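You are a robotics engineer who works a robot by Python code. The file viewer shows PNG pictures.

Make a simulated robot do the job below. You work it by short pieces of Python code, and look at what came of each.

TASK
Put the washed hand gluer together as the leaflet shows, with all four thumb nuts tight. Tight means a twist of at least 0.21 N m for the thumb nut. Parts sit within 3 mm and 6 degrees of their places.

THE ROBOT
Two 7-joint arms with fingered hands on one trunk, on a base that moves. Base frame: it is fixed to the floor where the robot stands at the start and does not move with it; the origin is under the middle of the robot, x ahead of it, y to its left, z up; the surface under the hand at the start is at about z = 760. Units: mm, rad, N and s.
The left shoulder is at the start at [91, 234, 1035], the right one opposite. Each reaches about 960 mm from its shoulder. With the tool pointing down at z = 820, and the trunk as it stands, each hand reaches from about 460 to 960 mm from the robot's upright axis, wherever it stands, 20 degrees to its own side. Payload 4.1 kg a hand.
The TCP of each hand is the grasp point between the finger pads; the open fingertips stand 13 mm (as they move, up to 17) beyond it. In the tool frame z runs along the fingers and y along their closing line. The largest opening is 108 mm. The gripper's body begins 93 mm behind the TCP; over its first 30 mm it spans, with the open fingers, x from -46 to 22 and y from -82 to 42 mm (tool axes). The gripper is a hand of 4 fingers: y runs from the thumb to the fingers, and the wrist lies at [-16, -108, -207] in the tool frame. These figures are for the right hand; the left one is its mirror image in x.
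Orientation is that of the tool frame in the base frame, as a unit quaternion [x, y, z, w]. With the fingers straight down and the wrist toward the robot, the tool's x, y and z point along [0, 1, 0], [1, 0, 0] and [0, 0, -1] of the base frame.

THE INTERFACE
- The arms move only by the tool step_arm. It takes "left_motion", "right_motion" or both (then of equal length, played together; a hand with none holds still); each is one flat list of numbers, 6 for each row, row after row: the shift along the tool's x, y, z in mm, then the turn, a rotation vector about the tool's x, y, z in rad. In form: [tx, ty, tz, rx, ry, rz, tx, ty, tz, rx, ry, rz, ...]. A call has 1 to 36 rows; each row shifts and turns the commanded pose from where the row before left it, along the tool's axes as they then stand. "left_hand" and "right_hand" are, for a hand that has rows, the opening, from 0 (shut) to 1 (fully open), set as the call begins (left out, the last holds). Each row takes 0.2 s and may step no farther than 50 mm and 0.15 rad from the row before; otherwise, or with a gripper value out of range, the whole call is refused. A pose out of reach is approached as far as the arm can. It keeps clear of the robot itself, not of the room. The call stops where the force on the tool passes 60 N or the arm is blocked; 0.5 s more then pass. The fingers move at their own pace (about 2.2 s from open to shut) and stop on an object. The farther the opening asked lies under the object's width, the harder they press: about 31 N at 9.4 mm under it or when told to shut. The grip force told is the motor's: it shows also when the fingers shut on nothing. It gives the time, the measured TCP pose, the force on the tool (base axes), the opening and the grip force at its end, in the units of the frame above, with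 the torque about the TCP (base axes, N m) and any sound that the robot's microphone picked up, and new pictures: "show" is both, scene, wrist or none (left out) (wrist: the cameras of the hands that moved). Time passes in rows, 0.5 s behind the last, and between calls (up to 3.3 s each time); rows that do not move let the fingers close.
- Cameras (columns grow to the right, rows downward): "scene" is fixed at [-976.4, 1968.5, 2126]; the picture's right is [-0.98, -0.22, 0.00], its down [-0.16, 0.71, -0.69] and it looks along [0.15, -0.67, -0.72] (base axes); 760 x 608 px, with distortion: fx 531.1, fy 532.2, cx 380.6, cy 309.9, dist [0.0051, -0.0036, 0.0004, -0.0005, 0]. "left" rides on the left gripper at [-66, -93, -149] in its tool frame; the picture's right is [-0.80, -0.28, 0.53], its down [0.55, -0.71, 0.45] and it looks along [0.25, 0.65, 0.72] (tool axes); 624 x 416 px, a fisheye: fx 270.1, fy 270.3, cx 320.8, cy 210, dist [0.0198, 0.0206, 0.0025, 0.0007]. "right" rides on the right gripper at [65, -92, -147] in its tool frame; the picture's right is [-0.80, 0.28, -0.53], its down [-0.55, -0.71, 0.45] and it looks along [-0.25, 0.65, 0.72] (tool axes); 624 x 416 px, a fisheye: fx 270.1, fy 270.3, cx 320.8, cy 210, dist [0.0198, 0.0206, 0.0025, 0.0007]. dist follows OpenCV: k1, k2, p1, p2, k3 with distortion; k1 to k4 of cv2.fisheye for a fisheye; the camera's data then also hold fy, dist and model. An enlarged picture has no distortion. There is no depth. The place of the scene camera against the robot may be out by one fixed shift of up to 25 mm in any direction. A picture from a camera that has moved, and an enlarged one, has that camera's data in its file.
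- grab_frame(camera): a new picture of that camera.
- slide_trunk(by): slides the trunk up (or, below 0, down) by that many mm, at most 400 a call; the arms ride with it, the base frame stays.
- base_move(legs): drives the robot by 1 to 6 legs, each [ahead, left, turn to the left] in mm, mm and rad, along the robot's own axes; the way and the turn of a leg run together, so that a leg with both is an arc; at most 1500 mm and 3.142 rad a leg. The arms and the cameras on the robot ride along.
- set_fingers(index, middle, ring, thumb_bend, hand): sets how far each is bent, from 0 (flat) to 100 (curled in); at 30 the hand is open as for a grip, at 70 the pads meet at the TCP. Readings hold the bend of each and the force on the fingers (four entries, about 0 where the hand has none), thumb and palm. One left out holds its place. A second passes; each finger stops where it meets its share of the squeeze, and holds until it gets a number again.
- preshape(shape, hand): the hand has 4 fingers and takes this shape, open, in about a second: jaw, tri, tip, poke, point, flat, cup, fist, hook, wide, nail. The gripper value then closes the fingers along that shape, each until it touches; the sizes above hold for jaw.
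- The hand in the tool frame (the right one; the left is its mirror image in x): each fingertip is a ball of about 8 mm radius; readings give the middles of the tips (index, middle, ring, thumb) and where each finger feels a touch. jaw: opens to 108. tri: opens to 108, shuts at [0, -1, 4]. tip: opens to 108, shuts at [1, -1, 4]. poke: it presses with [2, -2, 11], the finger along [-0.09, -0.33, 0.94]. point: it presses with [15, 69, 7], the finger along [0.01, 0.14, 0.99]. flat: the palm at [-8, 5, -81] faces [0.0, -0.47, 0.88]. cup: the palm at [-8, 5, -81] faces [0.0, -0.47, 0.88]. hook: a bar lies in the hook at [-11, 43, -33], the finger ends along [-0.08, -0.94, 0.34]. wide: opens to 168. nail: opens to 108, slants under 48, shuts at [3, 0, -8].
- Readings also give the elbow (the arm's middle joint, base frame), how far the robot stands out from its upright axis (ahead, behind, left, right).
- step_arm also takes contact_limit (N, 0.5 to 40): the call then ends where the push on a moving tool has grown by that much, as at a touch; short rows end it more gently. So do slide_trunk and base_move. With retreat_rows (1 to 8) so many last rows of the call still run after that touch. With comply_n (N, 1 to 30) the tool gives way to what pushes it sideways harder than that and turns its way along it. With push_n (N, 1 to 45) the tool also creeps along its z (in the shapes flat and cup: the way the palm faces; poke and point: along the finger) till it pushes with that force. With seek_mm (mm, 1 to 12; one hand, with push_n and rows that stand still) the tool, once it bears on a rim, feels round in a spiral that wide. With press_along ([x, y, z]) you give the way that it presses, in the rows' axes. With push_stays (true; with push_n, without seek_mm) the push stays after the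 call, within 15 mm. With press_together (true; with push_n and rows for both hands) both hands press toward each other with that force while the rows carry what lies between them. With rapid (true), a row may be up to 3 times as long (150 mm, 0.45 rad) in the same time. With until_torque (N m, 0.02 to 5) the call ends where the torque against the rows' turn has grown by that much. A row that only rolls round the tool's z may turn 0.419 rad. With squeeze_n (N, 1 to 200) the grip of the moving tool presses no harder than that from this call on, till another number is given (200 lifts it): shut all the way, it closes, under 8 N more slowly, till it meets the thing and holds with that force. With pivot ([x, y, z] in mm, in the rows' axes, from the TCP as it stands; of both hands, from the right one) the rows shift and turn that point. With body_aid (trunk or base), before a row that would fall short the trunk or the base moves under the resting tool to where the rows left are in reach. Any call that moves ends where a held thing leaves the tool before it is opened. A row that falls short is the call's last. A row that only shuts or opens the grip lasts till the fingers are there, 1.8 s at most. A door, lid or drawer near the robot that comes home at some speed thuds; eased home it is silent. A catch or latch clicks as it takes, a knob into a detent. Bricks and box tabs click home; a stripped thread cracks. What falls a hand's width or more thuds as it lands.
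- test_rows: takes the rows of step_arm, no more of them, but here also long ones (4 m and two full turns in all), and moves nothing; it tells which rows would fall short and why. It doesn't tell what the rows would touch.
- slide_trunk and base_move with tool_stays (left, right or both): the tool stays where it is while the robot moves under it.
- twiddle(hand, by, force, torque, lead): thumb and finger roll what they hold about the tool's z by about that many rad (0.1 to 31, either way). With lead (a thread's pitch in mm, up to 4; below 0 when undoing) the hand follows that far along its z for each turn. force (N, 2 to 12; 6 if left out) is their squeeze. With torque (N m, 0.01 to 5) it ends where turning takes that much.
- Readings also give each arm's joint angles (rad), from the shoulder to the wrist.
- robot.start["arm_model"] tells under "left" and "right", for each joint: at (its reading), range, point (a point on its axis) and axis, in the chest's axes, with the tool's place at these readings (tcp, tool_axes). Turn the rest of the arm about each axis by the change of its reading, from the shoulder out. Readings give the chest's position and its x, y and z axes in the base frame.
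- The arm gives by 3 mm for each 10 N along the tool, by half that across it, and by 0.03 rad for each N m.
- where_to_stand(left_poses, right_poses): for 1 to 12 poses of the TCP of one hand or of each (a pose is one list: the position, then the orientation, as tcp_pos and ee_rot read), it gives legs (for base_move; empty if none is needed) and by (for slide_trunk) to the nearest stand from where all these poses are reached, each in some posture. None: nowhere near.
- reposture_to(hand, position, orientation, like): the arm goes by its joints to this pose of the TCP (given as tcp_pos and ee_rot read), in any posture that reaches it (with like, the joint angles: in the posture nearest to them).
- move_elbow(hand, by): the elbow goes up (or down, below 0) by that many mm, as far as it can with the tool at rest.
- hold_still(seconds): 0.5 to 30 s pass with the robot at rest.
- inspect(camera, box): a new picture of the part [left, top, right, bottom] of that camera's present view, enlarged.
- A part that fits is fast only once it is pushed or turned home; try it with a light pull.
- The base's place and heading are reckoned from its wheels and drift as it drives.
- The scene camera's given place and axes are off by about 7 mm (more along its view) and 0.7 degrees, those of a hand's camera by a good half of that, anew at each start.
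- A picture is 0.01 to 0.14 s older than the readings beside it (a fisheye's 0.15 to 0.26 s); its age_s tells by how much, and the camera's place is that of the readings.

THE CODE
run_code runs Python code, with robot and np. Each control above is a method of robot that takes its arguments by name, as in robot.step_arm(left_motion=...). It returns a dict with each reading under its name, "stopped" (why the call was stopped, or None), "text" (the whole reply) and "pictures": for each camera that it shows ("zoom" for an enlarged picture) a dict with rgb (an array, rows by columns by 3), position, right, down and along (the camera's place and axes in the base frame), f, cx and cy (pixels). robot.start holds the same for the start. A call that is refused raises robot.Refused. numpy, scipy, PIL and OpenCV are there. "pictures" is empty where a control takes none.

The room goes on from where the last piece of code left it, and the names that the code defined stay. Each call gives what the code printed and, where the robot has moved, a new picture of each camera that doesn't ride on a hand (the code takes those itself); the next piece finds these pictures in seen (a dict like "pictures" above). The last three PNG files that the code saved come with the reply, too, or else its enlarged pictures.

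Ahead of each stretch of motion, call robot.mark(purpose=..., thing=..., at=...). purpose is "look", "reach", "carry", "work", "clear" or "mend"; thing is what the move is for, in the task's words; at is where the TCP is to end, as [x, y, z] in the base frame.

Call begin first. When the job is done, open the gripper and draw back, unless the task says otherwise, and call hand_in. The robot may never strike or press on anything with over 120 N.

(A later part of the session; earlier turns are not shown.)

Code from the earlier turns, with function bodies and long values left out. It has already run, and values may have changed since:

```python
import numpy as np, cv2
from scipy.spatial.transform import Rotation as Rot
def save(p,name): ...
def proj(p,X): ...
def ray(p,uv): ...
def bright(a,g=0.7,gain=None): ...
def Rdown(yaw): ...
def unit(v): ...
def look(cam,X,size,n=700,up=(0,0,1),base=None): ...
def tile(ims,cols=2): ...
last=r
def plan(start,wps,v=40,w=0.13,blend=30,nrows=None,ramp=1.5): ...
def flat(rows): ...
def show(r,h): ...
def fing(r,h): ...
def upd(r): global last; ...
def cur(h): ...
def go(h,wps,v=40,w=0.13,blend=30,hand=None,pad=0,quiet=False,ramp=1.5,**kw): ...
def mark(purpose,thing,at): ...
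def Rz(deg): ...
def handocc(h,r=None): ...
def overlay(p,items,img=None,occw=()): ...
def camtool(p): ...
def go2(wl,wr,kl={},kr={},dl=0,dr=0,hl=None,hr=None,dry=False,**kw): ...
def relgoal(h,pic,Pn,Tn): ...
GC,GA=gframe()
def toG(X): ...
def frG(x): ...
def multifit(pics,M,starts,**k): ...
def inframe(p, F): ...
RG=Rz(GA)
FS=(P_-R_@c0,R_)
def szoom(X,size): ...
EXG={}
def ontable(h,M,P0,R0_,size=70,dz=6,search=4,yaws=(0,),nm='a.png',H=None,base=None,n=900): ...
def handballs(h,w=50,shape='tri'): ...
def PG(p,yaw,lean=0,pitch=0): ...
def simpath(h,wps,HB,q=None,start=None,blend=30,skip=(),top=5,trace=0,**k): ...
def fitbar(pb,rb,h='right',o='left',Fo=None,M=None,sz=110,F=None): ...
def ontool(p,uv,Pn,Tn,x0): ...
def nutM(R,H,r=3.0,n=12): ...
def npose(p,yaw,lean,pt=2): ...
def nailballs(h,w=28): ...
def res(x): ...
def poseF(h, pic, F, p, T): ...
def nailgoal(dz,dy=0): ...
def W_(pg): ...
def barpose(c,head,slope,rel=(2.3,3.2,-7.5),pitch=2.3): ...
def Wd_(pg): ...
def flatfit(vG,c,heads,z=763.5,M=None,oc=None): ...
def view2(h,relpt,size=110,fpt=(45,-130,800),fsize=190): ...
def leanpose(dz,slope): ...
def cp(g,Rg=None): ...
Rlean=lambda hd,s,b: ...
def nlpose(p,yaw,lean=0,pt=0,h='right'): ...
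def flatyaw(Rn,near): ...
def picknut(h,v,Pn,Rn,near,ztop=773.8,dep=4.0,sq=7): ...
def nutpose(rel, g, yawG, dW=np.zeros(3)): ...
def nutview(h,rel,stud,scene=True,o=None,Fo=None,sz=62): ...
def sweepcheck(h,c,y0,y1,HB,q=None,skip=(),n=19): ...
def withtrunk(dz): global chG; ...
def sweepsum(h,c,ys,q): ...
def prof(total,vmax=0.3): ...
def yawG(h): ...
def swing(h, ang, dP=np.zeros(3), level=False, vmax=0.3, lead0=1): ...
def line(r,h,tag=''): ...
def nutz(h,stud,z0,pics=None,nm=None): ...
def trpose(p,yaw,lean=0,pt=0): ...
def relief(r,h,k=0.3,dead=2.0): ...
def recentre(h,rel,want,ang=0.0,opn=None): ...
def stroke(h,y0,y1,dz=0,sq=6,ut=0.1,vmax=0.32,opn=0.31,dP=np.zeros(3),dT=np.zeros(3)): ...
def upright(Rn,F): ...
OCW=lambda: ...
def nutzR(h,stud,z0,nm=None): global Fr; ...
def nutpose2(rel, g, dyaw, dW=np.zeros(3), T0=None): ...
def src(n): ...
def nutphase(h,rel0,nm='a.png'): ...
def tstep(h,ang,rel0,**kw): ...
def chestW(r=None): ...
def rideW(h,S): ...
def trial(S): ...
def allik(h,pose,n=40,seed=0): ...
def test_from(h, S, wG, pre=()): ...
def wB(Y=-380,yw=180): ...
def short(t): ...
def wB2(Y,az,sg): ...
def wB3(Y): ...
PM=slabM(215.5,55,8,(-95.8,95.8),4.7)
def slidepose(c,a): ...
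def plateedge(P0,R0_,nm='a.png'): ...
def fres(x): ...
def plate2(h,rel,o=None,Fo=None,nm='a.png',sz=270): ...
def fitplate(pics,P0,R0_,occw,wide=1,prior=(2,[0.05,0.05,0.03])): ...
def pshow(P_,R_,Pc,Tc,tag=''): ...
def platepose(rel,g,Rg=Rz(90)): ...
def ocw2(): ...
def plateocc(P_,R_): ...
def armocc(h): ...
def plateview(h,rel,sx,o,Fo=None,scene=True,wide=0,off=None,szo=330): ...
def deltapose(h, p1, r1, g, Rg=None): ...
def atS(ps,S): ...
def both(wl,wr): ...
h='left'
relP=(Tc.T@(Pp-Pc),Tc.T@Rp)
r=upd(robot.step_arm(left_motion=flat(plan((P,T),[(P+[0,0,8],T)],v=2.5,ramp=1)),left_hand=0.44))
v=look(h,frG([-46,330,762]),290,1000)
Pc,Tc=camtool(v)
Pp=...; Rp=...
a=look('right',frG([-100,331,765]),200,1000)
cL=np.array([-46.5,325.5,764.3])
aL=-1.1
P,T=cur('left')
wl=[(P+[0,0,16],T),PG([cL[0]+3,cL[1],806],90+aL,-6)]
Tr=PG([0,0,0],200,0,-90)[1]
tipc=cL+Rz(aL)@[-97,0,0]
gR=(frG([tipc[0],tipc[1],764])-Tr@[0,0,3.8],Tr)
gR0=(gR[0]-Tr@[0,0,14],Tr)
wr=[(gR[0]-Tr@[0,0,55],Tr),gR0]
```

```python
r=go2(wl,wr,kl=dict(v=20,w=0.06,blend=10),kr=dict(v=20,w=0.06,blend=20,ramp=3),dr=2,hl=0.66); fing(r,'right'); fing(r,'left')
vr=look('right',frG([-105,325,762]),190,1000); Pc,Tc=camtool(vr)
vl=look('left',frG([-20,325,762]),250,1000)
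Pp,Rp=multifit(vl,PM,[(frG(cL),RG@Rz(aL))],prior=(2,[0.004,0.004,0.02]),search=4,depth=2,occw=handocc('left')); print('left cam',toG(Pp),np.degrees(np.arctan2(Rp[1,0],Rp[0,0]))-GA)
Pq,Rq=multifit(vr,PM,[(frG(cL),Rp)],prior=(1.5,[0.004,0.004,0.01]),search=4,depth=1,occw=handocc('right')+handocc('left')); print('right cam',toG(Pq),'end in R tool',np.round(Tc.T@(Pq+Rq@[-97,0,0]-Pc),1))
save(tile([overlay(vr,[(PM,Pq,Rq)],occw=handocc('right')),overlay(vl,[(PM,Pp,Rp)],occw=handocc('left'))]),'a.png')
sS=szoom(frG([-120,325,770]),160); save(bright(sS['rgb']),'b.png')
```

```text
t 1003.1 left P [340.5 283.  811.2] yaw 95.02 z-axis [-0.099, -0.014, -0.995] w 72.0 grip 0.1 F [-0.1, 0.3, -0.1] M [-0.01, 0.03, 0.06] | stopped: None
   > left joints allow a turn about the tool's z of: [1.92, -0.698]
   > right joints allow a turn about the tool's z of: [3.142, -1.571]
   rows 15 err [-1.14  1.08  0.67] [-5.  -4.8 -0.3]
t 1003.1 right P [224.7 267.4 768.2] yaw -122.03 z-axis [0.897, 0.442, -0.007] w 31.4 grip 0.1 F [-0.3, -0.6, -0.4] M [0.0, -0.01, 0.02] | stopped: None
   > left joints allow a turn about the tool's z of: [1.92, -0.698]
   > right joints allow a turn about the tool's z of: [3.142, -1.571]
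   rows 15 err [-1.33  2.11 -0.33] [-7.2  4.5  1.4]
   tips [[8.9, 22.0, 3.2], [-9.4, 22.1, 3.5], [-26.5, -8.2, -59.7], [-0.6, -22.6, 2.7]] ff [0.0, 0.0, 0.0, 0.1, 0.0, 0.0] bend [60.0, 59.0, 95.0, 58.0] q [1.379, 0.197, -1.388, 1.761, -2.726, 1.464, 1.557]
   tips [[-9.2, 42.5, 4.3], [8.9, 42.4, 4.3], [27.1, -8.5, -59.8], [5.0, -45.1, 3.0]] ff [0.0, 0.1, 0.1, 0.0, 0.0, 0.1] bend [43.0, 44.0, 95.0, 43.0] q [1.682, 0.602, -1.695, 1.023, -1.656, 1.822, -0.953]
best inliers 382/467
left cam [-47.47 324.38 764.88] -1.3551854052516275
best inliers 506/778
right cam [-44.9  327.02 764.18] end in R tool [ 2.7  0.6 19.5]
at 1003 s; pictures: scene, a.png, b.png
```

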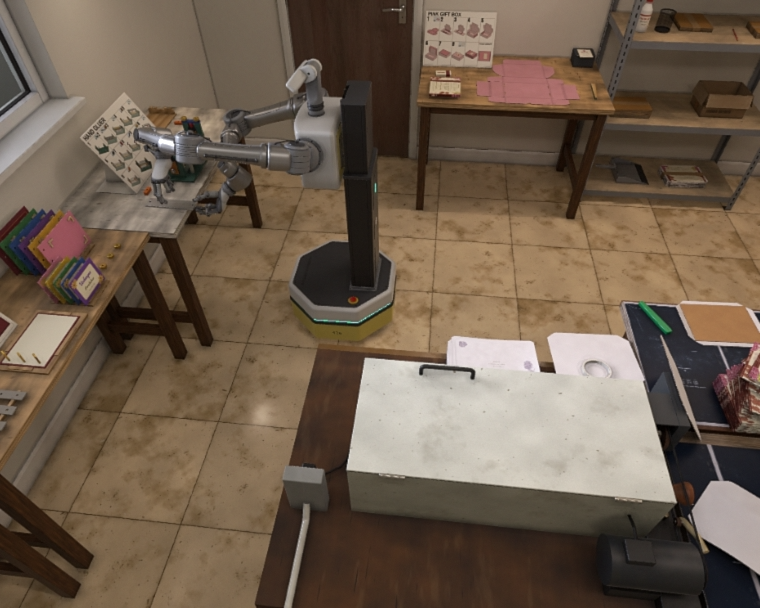

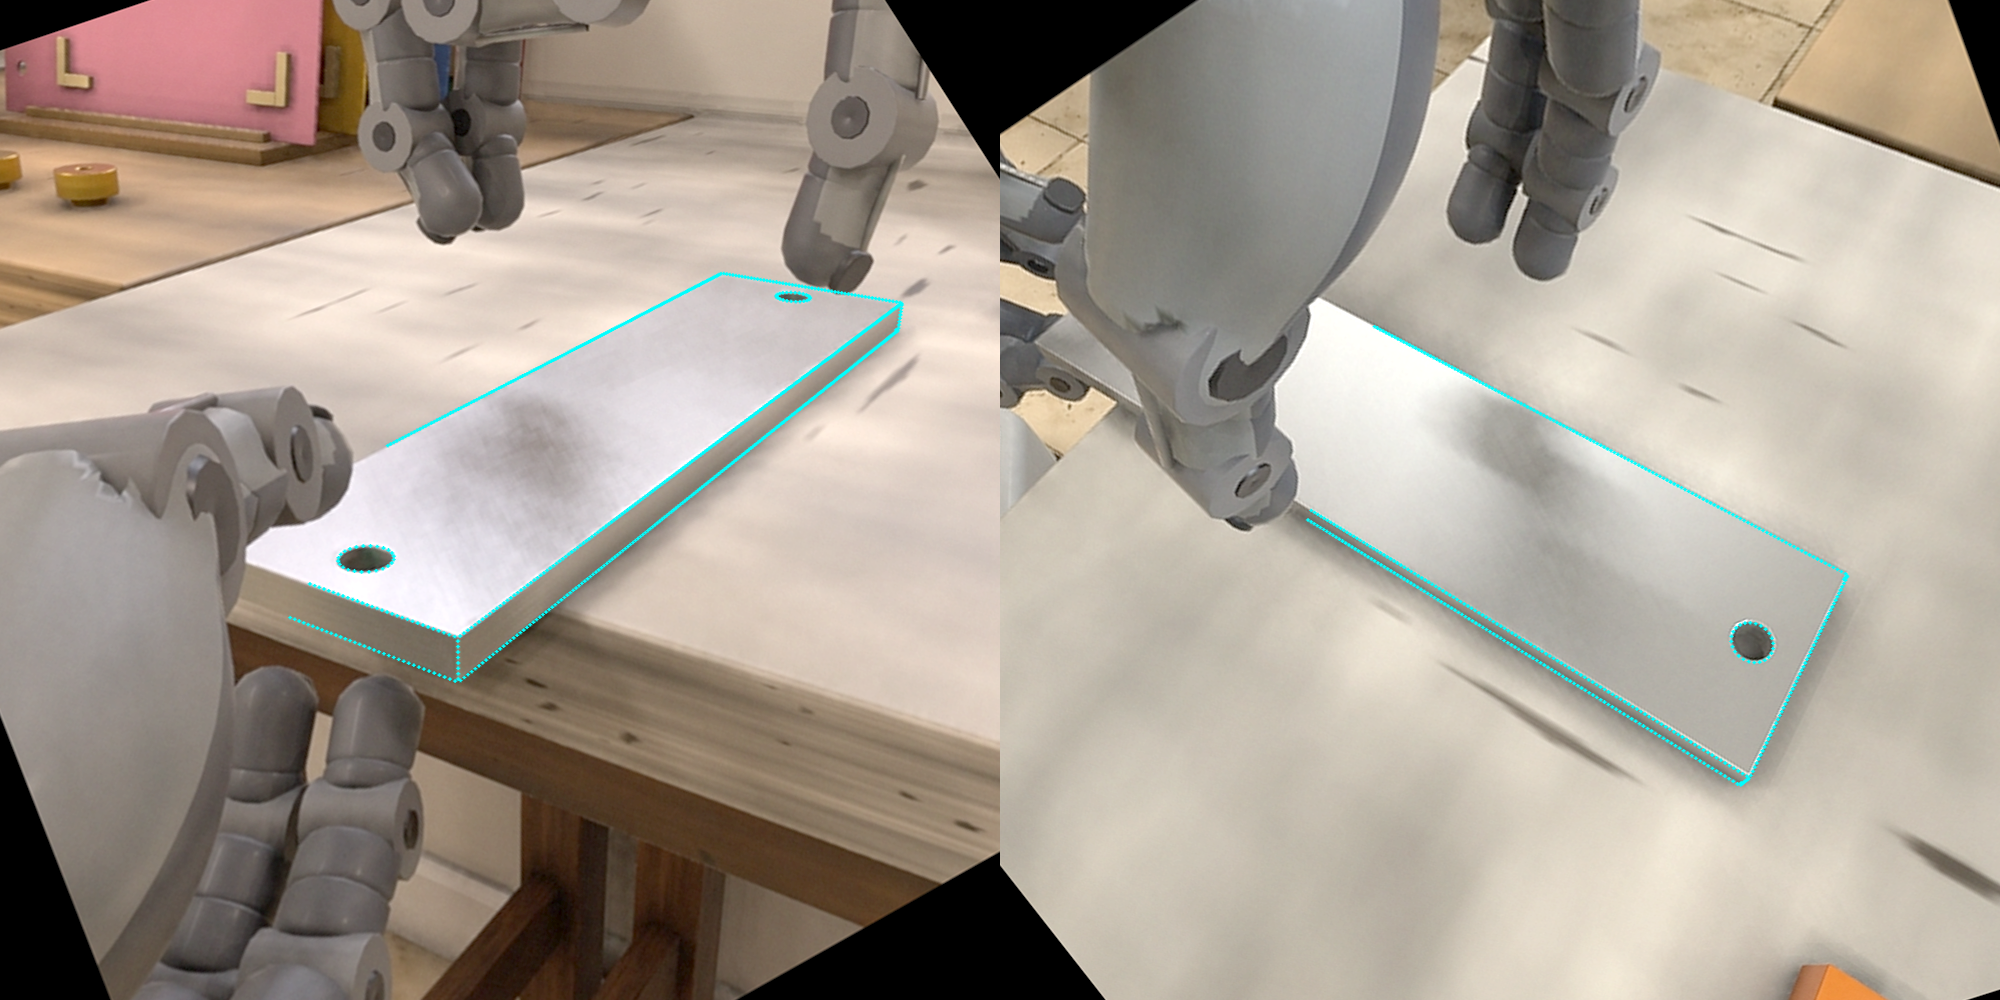

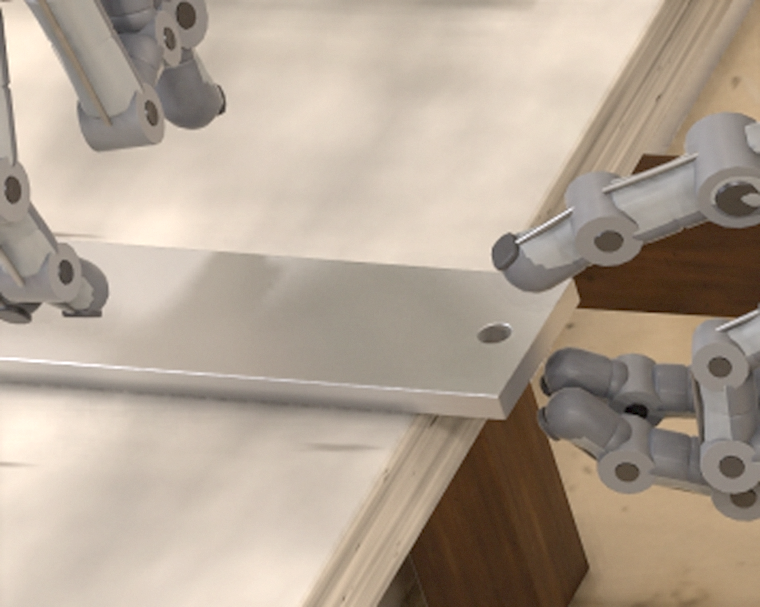

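```python
P,T=cur('right'); mark('work','grey plate (back)',P+T@[2,0,14]+[0,0,28])
r=go('right',[(P+T@[2,0,13.5],T)],v=5,ramp=1,contact_limit=2.5)
P,T=cur('right'); r=go('right',[(P+[0,0,28]+RG@[1,0,0],T)],v=6,ramp=1.5,pad=1); fing(r,'right'); print(r['right_touch'])
vr=look('right',frG([-85,325,776]),220,1000); vl=look('left',frG([-20,325,772]),250,1000); sS=inframe(szoom(frG([-50,325,775]),280),FS)
Rt=RG@Rz(-1.3)@Rot.from_euler('y',6,degrees=True).as_matrix()
Pp,Rp=fitplate([vl],frG([-46.5,324.4,776]),Rt,handocc('left'),wide=0); Pc,Tc=camtool(vl); pshow(Pp,Rp,Pc,Tc,'L')
Pq,Rq=fitplate([vr],frG([-45,327,775]),Rt,handocc('left')+handocc('right'),wide=0); pshow(Pq,Rq,Pc,Tc,'R')
save(tile([overlay(vr,[(PM,Pq,Rq)],occw=handocc('right')),overlay(vl,[(PM,Pp,Rp)],occw=handocc('left'))]),'a.png'); save(bright(sS['rgb']),'b.png')
```

```text
t 1004.2 right P [237.5 272.1 768.5] yaw -122.01 z-axis [0.897, 0.442, -0.006] w 31.4 grip 0.1 F [-0.1, -0.8, -0.1] M [0.0, -0.01, -0.01] | stopped: None
   > right joints allow a turn about the tool's z of: [2.967, -1.571]
   rows 4 err [-0.17  0.57  0.39] [ 1.2 -0.7  0.7]
t 1005.8 right P [237.1 271.3 795.6] yaw -133.29 z-axis [0.896, 0.443, -0.007] w 30.0 grip 0.0 F [-0.1, -0.3, -0.7] M [-0.02, 0.04, 0.01] | stopped: None
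   > right joints allow a turn about the tool's z of: [2.967, -1.745]
   rows 8 err [-1.4 -0.9 -0.9] [0.7 1.2 1.2]
   tips [[9.9, 23.6, 4.7], [-9.9, 21.8, 3.9], [-26.5, -8.2, -59.7], [-0.6, -22.6, 2.7]] ff [0.8, 0.6, 0.1, 0.1, 0.0, 0.0] bend [59.0, 59.0, 95.0, 58.0] q [1.428, 0.216, -1.351, 1.744, -2.667, 1.449, 1.524]
[[10.2, 15.3, 4.6], [-10.1, 15.3, 5.4], None, None]
best inliers 374/466
L plate G [-45.7 324.9 773.2] normal deg [ 4.61 -1.24] yaw -1.61 in tool [-3.  -0.9 33.1]
best inliers 576/695
R plate G [-43.3 326.8 772.8] normal deg [ 4.67 -0.78] yaw -1.71 in tool [-5.4  1.1 33.3]
at 1006 s; pictures: scene, a.png, b.png
```

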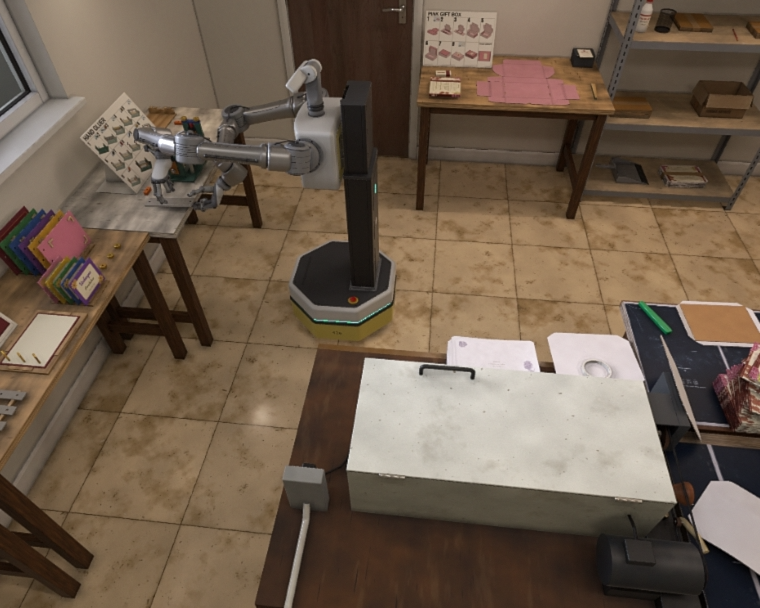

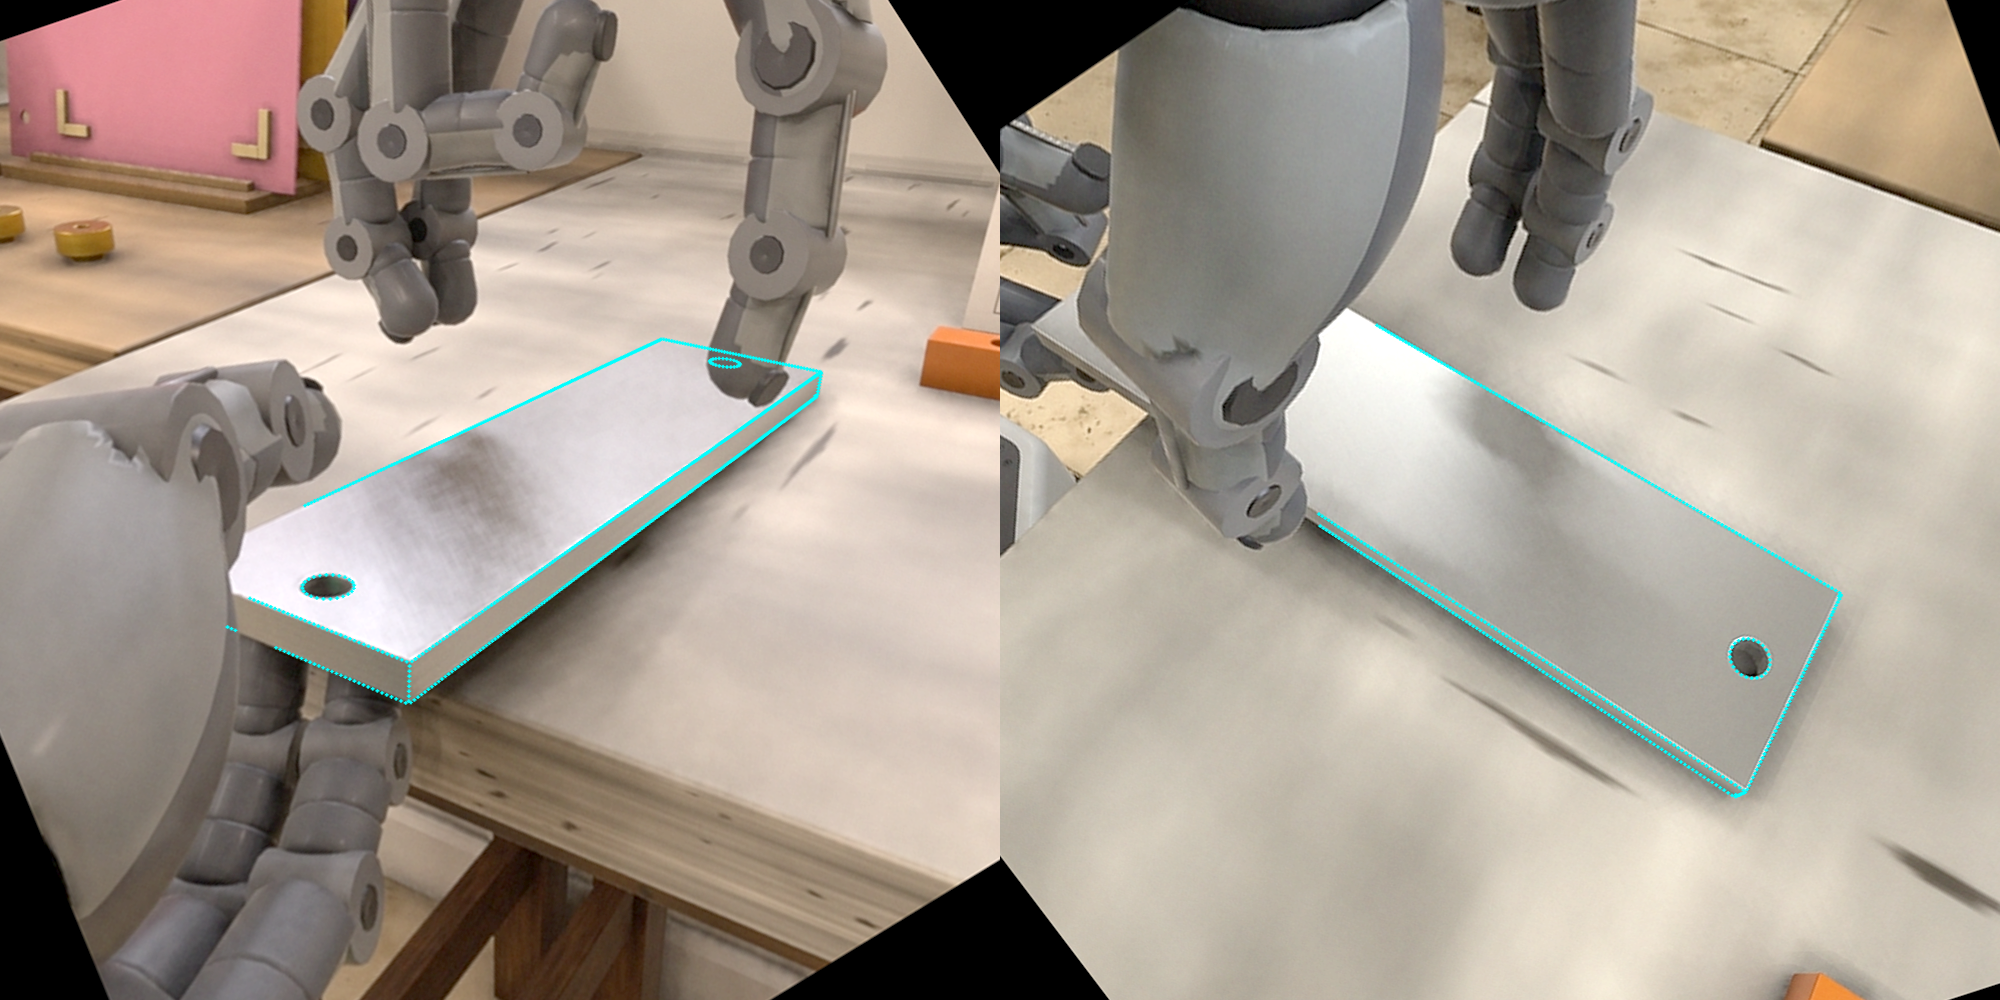

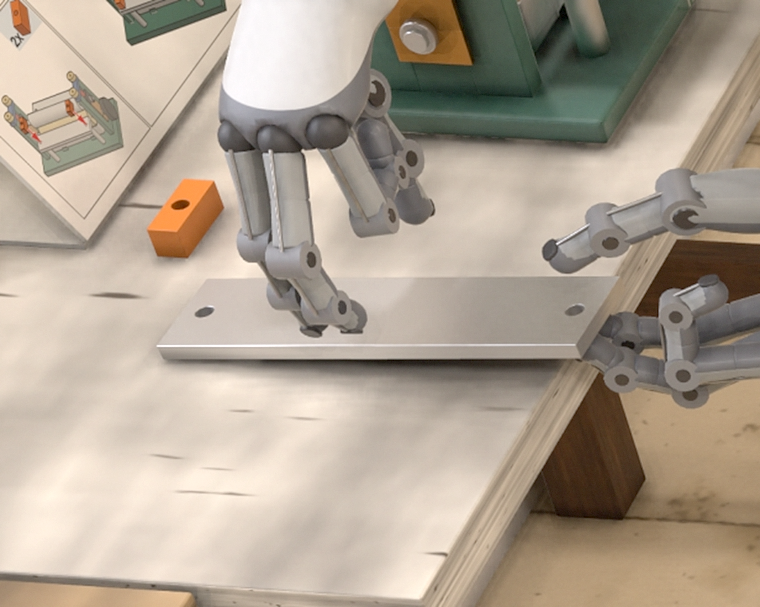

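```python
Pc,Tc=camtool(vl); off=Pq-Pp
def ontoolx(pic,uv,x):
    o=Tc.T@(pic['position']-off-Pc); d=Tc.T@ray(pic,uv); return o+d*(x-o[0])/d[0]
vz=look('right',Pc+off+Tc@[5,-46,-20],90,1000); im=np.asarray(bright(vz['rgb'])).copy()
for y in range(-70,-24,5):
    for z in range(-60,21,5):
        uv=proj(vz,Pc+off+Tc@np.array([5,y,z],float))[0]; cv2.circle(im,tuple(np.round(uv).astype(int).tolist()),3 if (y%10==0 and z%10==0) else 1,(255,0,255) if (y==-45 or z==0) else (0,255,255),-1)
save(im,'a.png'); print(np.round(Tc.T@unit(Pc-vz['position']),2), last['left_fingertips'])
```

```text
[-0.87  0.44  0.22] [[-9.2, 42.5, 4.3], [8.9, 42.4, 4.3], [27.1, -8.5, -59.8], [5.0, -45.1, 3.0]]
at 1006 s; pictures: a.png
```

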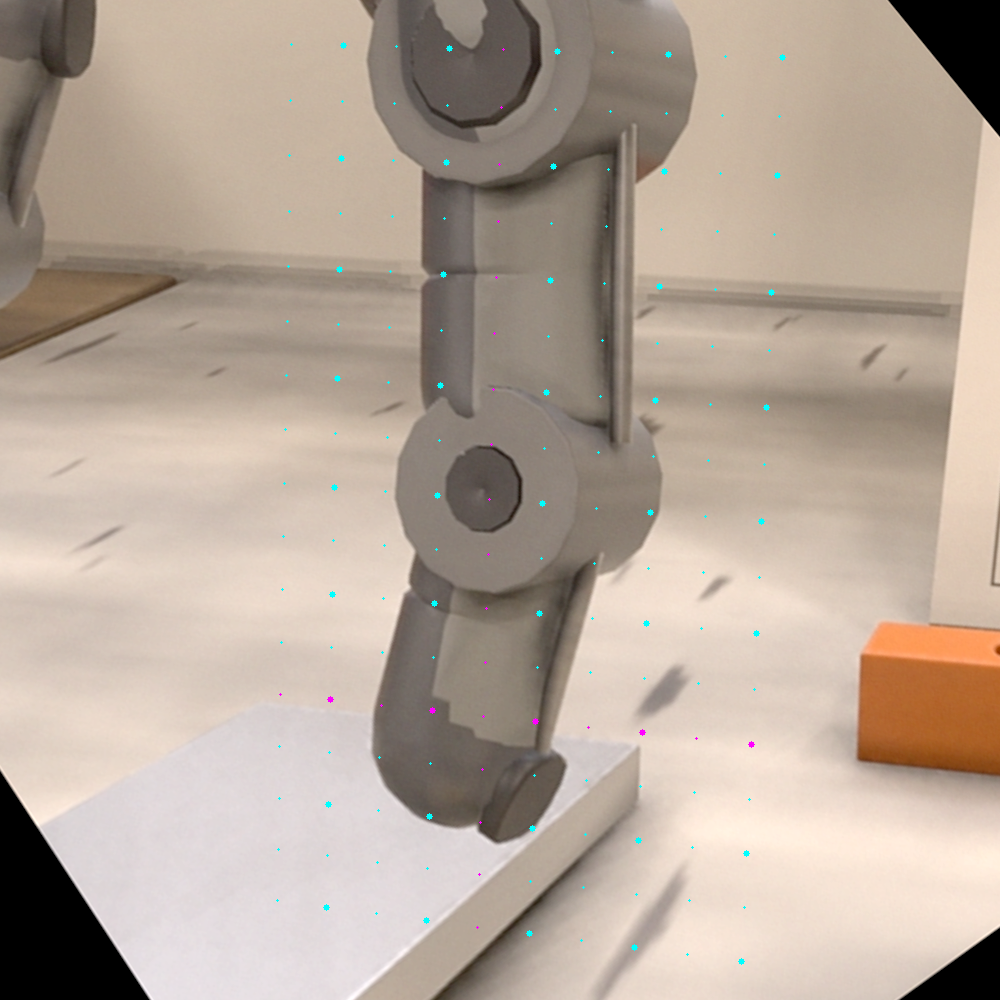

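```python
h='left'
r=upd(robot.set_fingers(hand='left',index=54,middle=54,thumb_bend=36)); fing(r,h)
Rt=Rot.from_rotvec(np.radians(1.1)*Rp[:,1]).as_matrix()@Rp; Rt=RG@Rz(-1.65)@Rot.from_euler('y',5.75,degrees=True).as_matrix()
Tn=Rt@Rdown(90); pc=Pp+[0,0,2.1]
gB=relgoal(h,vl,pc-Tn@np.array([1.5,-13.5,-1.0]),Tn); gA=(gB[0]-Tn[:,2]*16,gB[1]); print(np.round(toG(gB[0]),1))
P,T=cur('right'); mark('reach','grey plate (back)',gB[0])
r=go2([gA,gB],[(P+[0,0,4],T)],kl=dict(v=7,w=0.05,blend=5,ramp=2),kr=dict(v=2,ramp=1),squeeze_n=22); fing(r,h)
vr=look('right',frG([-70,325,778]),170,1000); vl=look('left',frG([-20,325,774]),250,1000); Pc,Tc=camtool(vl)
Pp,Rp=fitplate([vl],pc,Rt,handocc('left'),wide=0); pshow(Pp,Rp,Pc,Tc,'L')
save(tile([bright(vr['rgb']),overlay(vl,[(PM,Pp,Rp)],occw=handocc('left'))]),'a.png')
```

```text
tips [[-8.2, 30.9, 4.7], [8.9, 34.4, 3.9], [27.1, -8.5, -59.8], [6.1, -53.7, 3.3]] ff [0.0, 0.0, 0.0, 0.0, 0.1, 0.1] bend [52.0, 51.0, 95.0, 35.0] q [1.684, 0.602, -1.693, 1.023, -1.655, 1.824, -0.953]
[-43.  339.1 774.2]
t 1009.0 left P [340.7 296.5 777.3] yaw 94.64 z-axis [-0.106, -0.004, -0.994] w 69.0 grip 0.1 F [-0.6, -0.7, 0.1] M [-0.01, -0.01, -0.03] | stopped: None
   > left joints allow a turn about the tool's z of: [1.92, -0.698]
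   > right joints allow a turn about the tool's z of: [2.967, -1.745]
   rows 8 err [ 0.09  1.03 -1.48] [6.3 8.8 2.9]
t 1009.0 right P [237.4 270.6 799.2] yaw -133.29 z-axis [0.896, 0.443, -0.007] w 29.9 grip 0.1 F [0.1, 0.2, -0.4] M [-0.01, 0.03, 0.0] | stopped: None
   > left joints allow a turn about the tool's z of: [1.92, -0.698]
   > right joints allow a turn about the tool's z of: [2.967, -1.745]
   rows 8 err [ 0.4 -0.9 -0.4] [ 1.2 -0.7  3.1]
   tips [[-7.9, 29.0, 5.0], [9.0, 29.4, 4.0], [27.1, -8.5, -59.8], [6.1, -53.7, 3.3]] ff [0.1, 0.1, 0.0, 0.1, 0.0, 0.0] bend [54.0, 54.0, 95.0, 35.0] q [1.639, 0.6, -1.712, 1.018, -1.682, 1.778, -0.955]
best inliers 401/494
L plate G [-45.8 325.7 774.7] normal deg [ 6.56 -1.1 ] yaw -1.67 in tool [  1.3 -14.3  -1.5]
at 1009 s; pictures: scene, a.png
```

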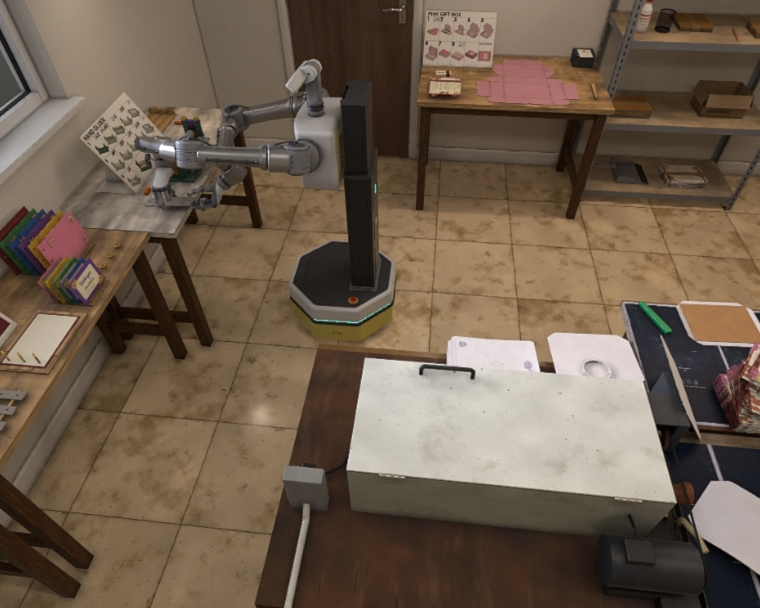

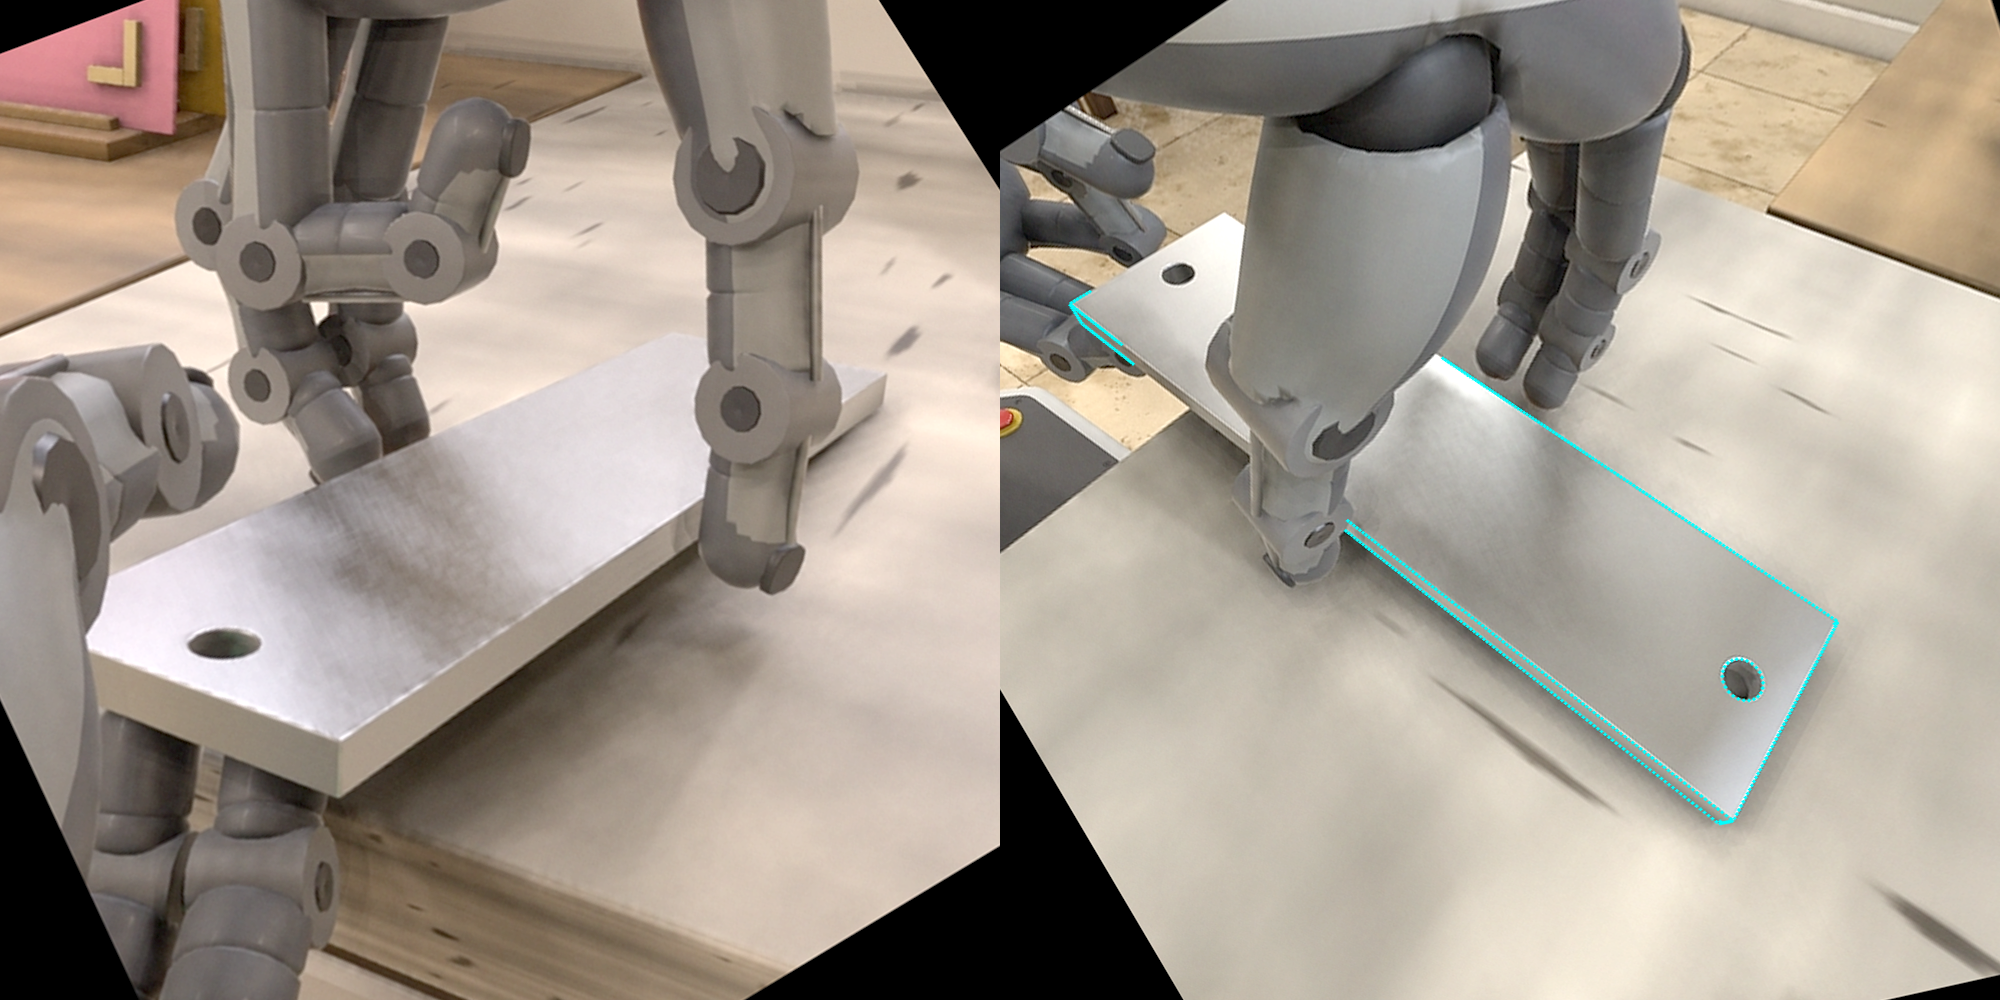

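```python
Pq,Rq=fitplate([vr],Pp+RG@[2.4,1.5,-0.3],Rp,handocc('left')+handocc('right'),wide=0); pshow(Pq,Rq,Pc,Tc,'R')
def onplate(pic,uv,P_,R_,ax,val):
    o=R_.T@(pic['position']-P_); d=R_.T@ray(pic,uv); return o+d*(val-o[ax])/d[ax]
for x in (-6.5,-4.8,-3): print('thumb centre in plate frame',np.round(onplate(vr,(741,545),Pq,Rq,0,x),1),'middle',np.round(onplate(vr,(345,440),Pq,Rq,0,x-2.9),1))
```

```text
best inliers 455/555
R plate G [-43.1 327.  773.2] normal deg [ 6.78 -1.09] yaw -1.41 in tool [ -1.4 -12.9  -0.2]
thumb centre in plate frame [ -6.5 -39.   -3.3] middle [-9.4 42.3 -2.4]
thumb centre in plate frame [ -4.8 -38.4  -4. ] middle [-7.7 43.5 -3.1]
thumb centre in plate frame [ -3.  -37.8  -4.7] middle [-5.9 44.7 -3.9]
at 1009 s; pictures: none, as the robot has not moved
```

```python
mark('work','grey plate (back)',cur(h)[0])
r=upd(robot.set_fingers(hand='left',index=76,middle=76)); show(r,h); fing(r,h); print(r['left_touch']); fing(r,'right')
vr=look('right',frG([-70,325,778]),170,1000); vl=look('left',frG([-20,325,774]),250,1000); Pc,Tc=camtool(vl)
Pp,Rp=fitplate([vl],Pp+Tc@[0,-5,0],Rp,handocc('left'),wide=0); pshow(Pp,Rp,Pc,Tc,'L')
save(tile([bright(vr['rgb']),overlay(vl,[(PM,Pp,Rp)],occw=handocc('left'))]),'a.png')
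```

```text
t 1011.0 left P [340.4 296.5 778.1] yaw 94.64 z-axis [-0.106, -0.004, -0.994] w 53.5 grip 19.1 F [-0.3, 0.8, -0.6] M [0.04, -0.01, 0.0] | stopped: None
   tips [[-9.3, 7.3, -0.3], [11.1, 9.5, -3.4], [27.1, -8.5, -59.8], [6.6, -57.5, 1.9]] ff [9.4, 8.9, 0.1, 0.0, 18.4, 0.0] bend [72.0, 72.0, 95.0, 36.0] q [1.641, 0.602, -1.712, 1.023, -1.682, 1.78, -0.951]
[[-8.2, 2.2, 0.0], [10.9, 4.2, -3.2], None, [5.0, -52.6, -3.4]]
   tips [[10.8, 22.9, 3.9], [-9.0, 22.9, 3.7], [-26.5, -8.2, -59.7], [-0.6, -22.6, 2.7]] ff [0.1, 0.1, 0.1, 0.1, 0.0, 0.1] bend [60.0, 59.0, 95.0, 58.0] q [1.431, 0.22, -1.346, 1.749, -2.662, 1.454, 1.522]
best inliers 325/534
L plate G [-45.6 316.7 775.9] normal deg [ 6.92 -6.34] yaw -2.29 in tool [  1.1 -22.7  -2.4]
at 1011 s; pictures: scene, a.png
```

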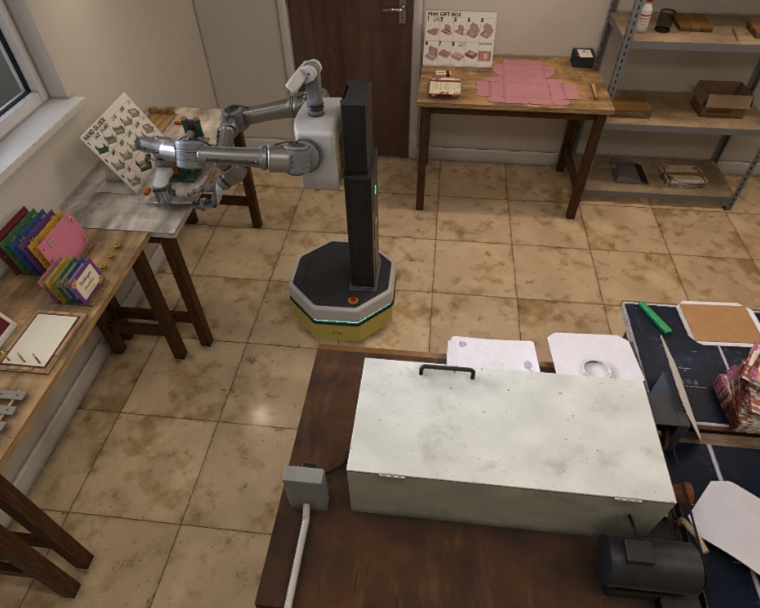

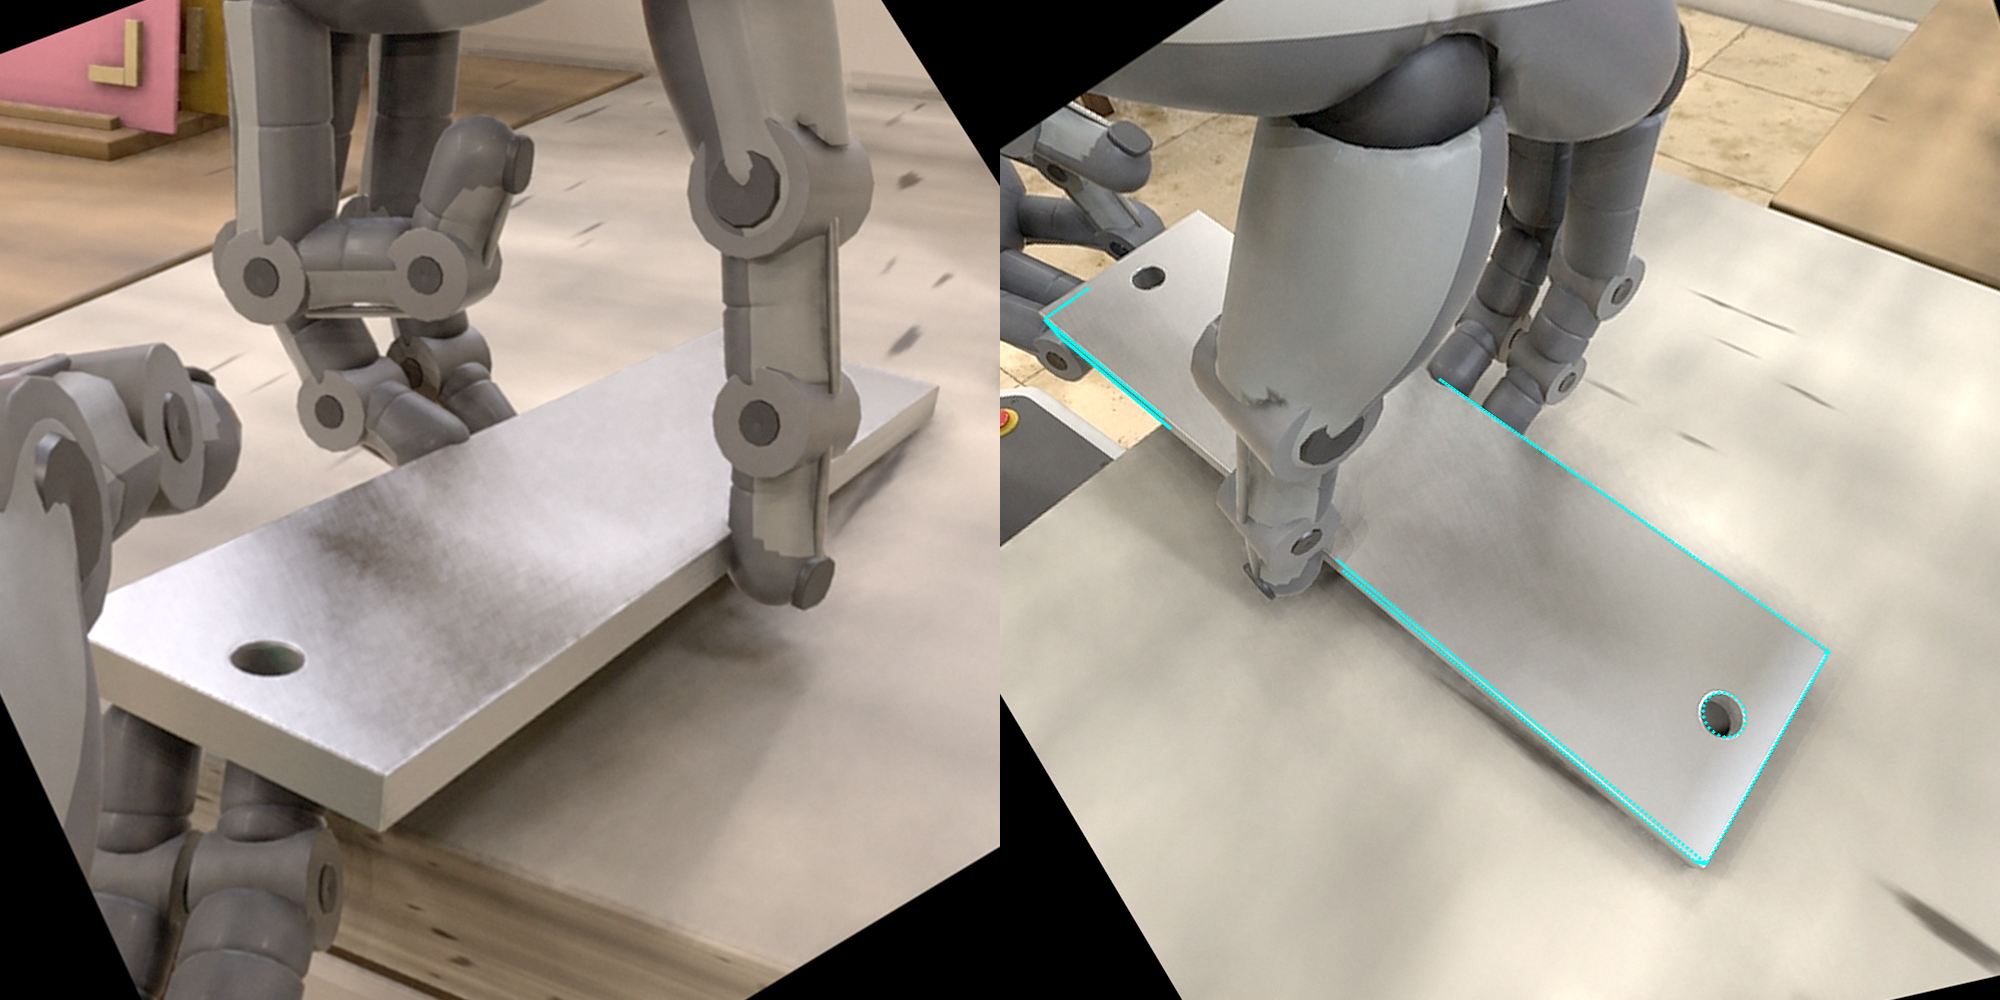

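```python
Pq,Rq=fitplate([vr],Pp+RG@[2.4,1.5,-1.3],Rp,handocc('left')+handocc('right'),wide=1); pshow(Pq,Rq,Pc,Tc,'R')
vz=look('right',Pq+Rq@[0,0,4],95,1000); im=np.asarray(overlay(vz,[(PM,Pq,Rq)])).copy()
tp=np.array(last['left_fingertips']); Ptool=Pc+(Pq-Pp)*[1,1,0]
for i in (0,1,3):
    c=Rq.T@(Ptool+Tc@tp[i]-Pq); print(i,'tip in plate frame (by readings)',np.round(c,1))
    for dz,col in ((0,(255,0,0)),(-4,(0,255,0)),(-8,(0,0,255))):
        uv=proj(vz,Pq+Rq@[c[0],np.sign(c[1])*33.6,dz])[0]; cv2.circle(im,tuple(np.round(uv).astype(int).tolist()),4,col,-1)
        if dz==-4: cv2.circle(im,tuple(np.round(uv).astype(int).tolist()),int(7.8*vz['f']/np.linalg.norm(Pq+Rq@[c[0],np.sign(c[1])*33.6,dz]-vz['position'])),col,1)
save(im,'a.png'); sS=szoom(frG([-46,335,778]),110); save(bright(sS['rgb']),'b.png')
```

```text
best inliers 527/612
R plate G [-45.4 315.7 775.4] normal deg [ 6.22 -4.41] yaw -2.78 in tool [  0.8 -23.8  -1.9]
0 tip in plate frame (by readings) [ 9.7 30.1 -3.6]
1 tip in plate frame (by readings) [-10.7  32.1  -0.7]
3 tip in plate frame (by readings) [ -4.8 -35.   -1.4]
at 1011 s; pictures: a.png, b.png
```

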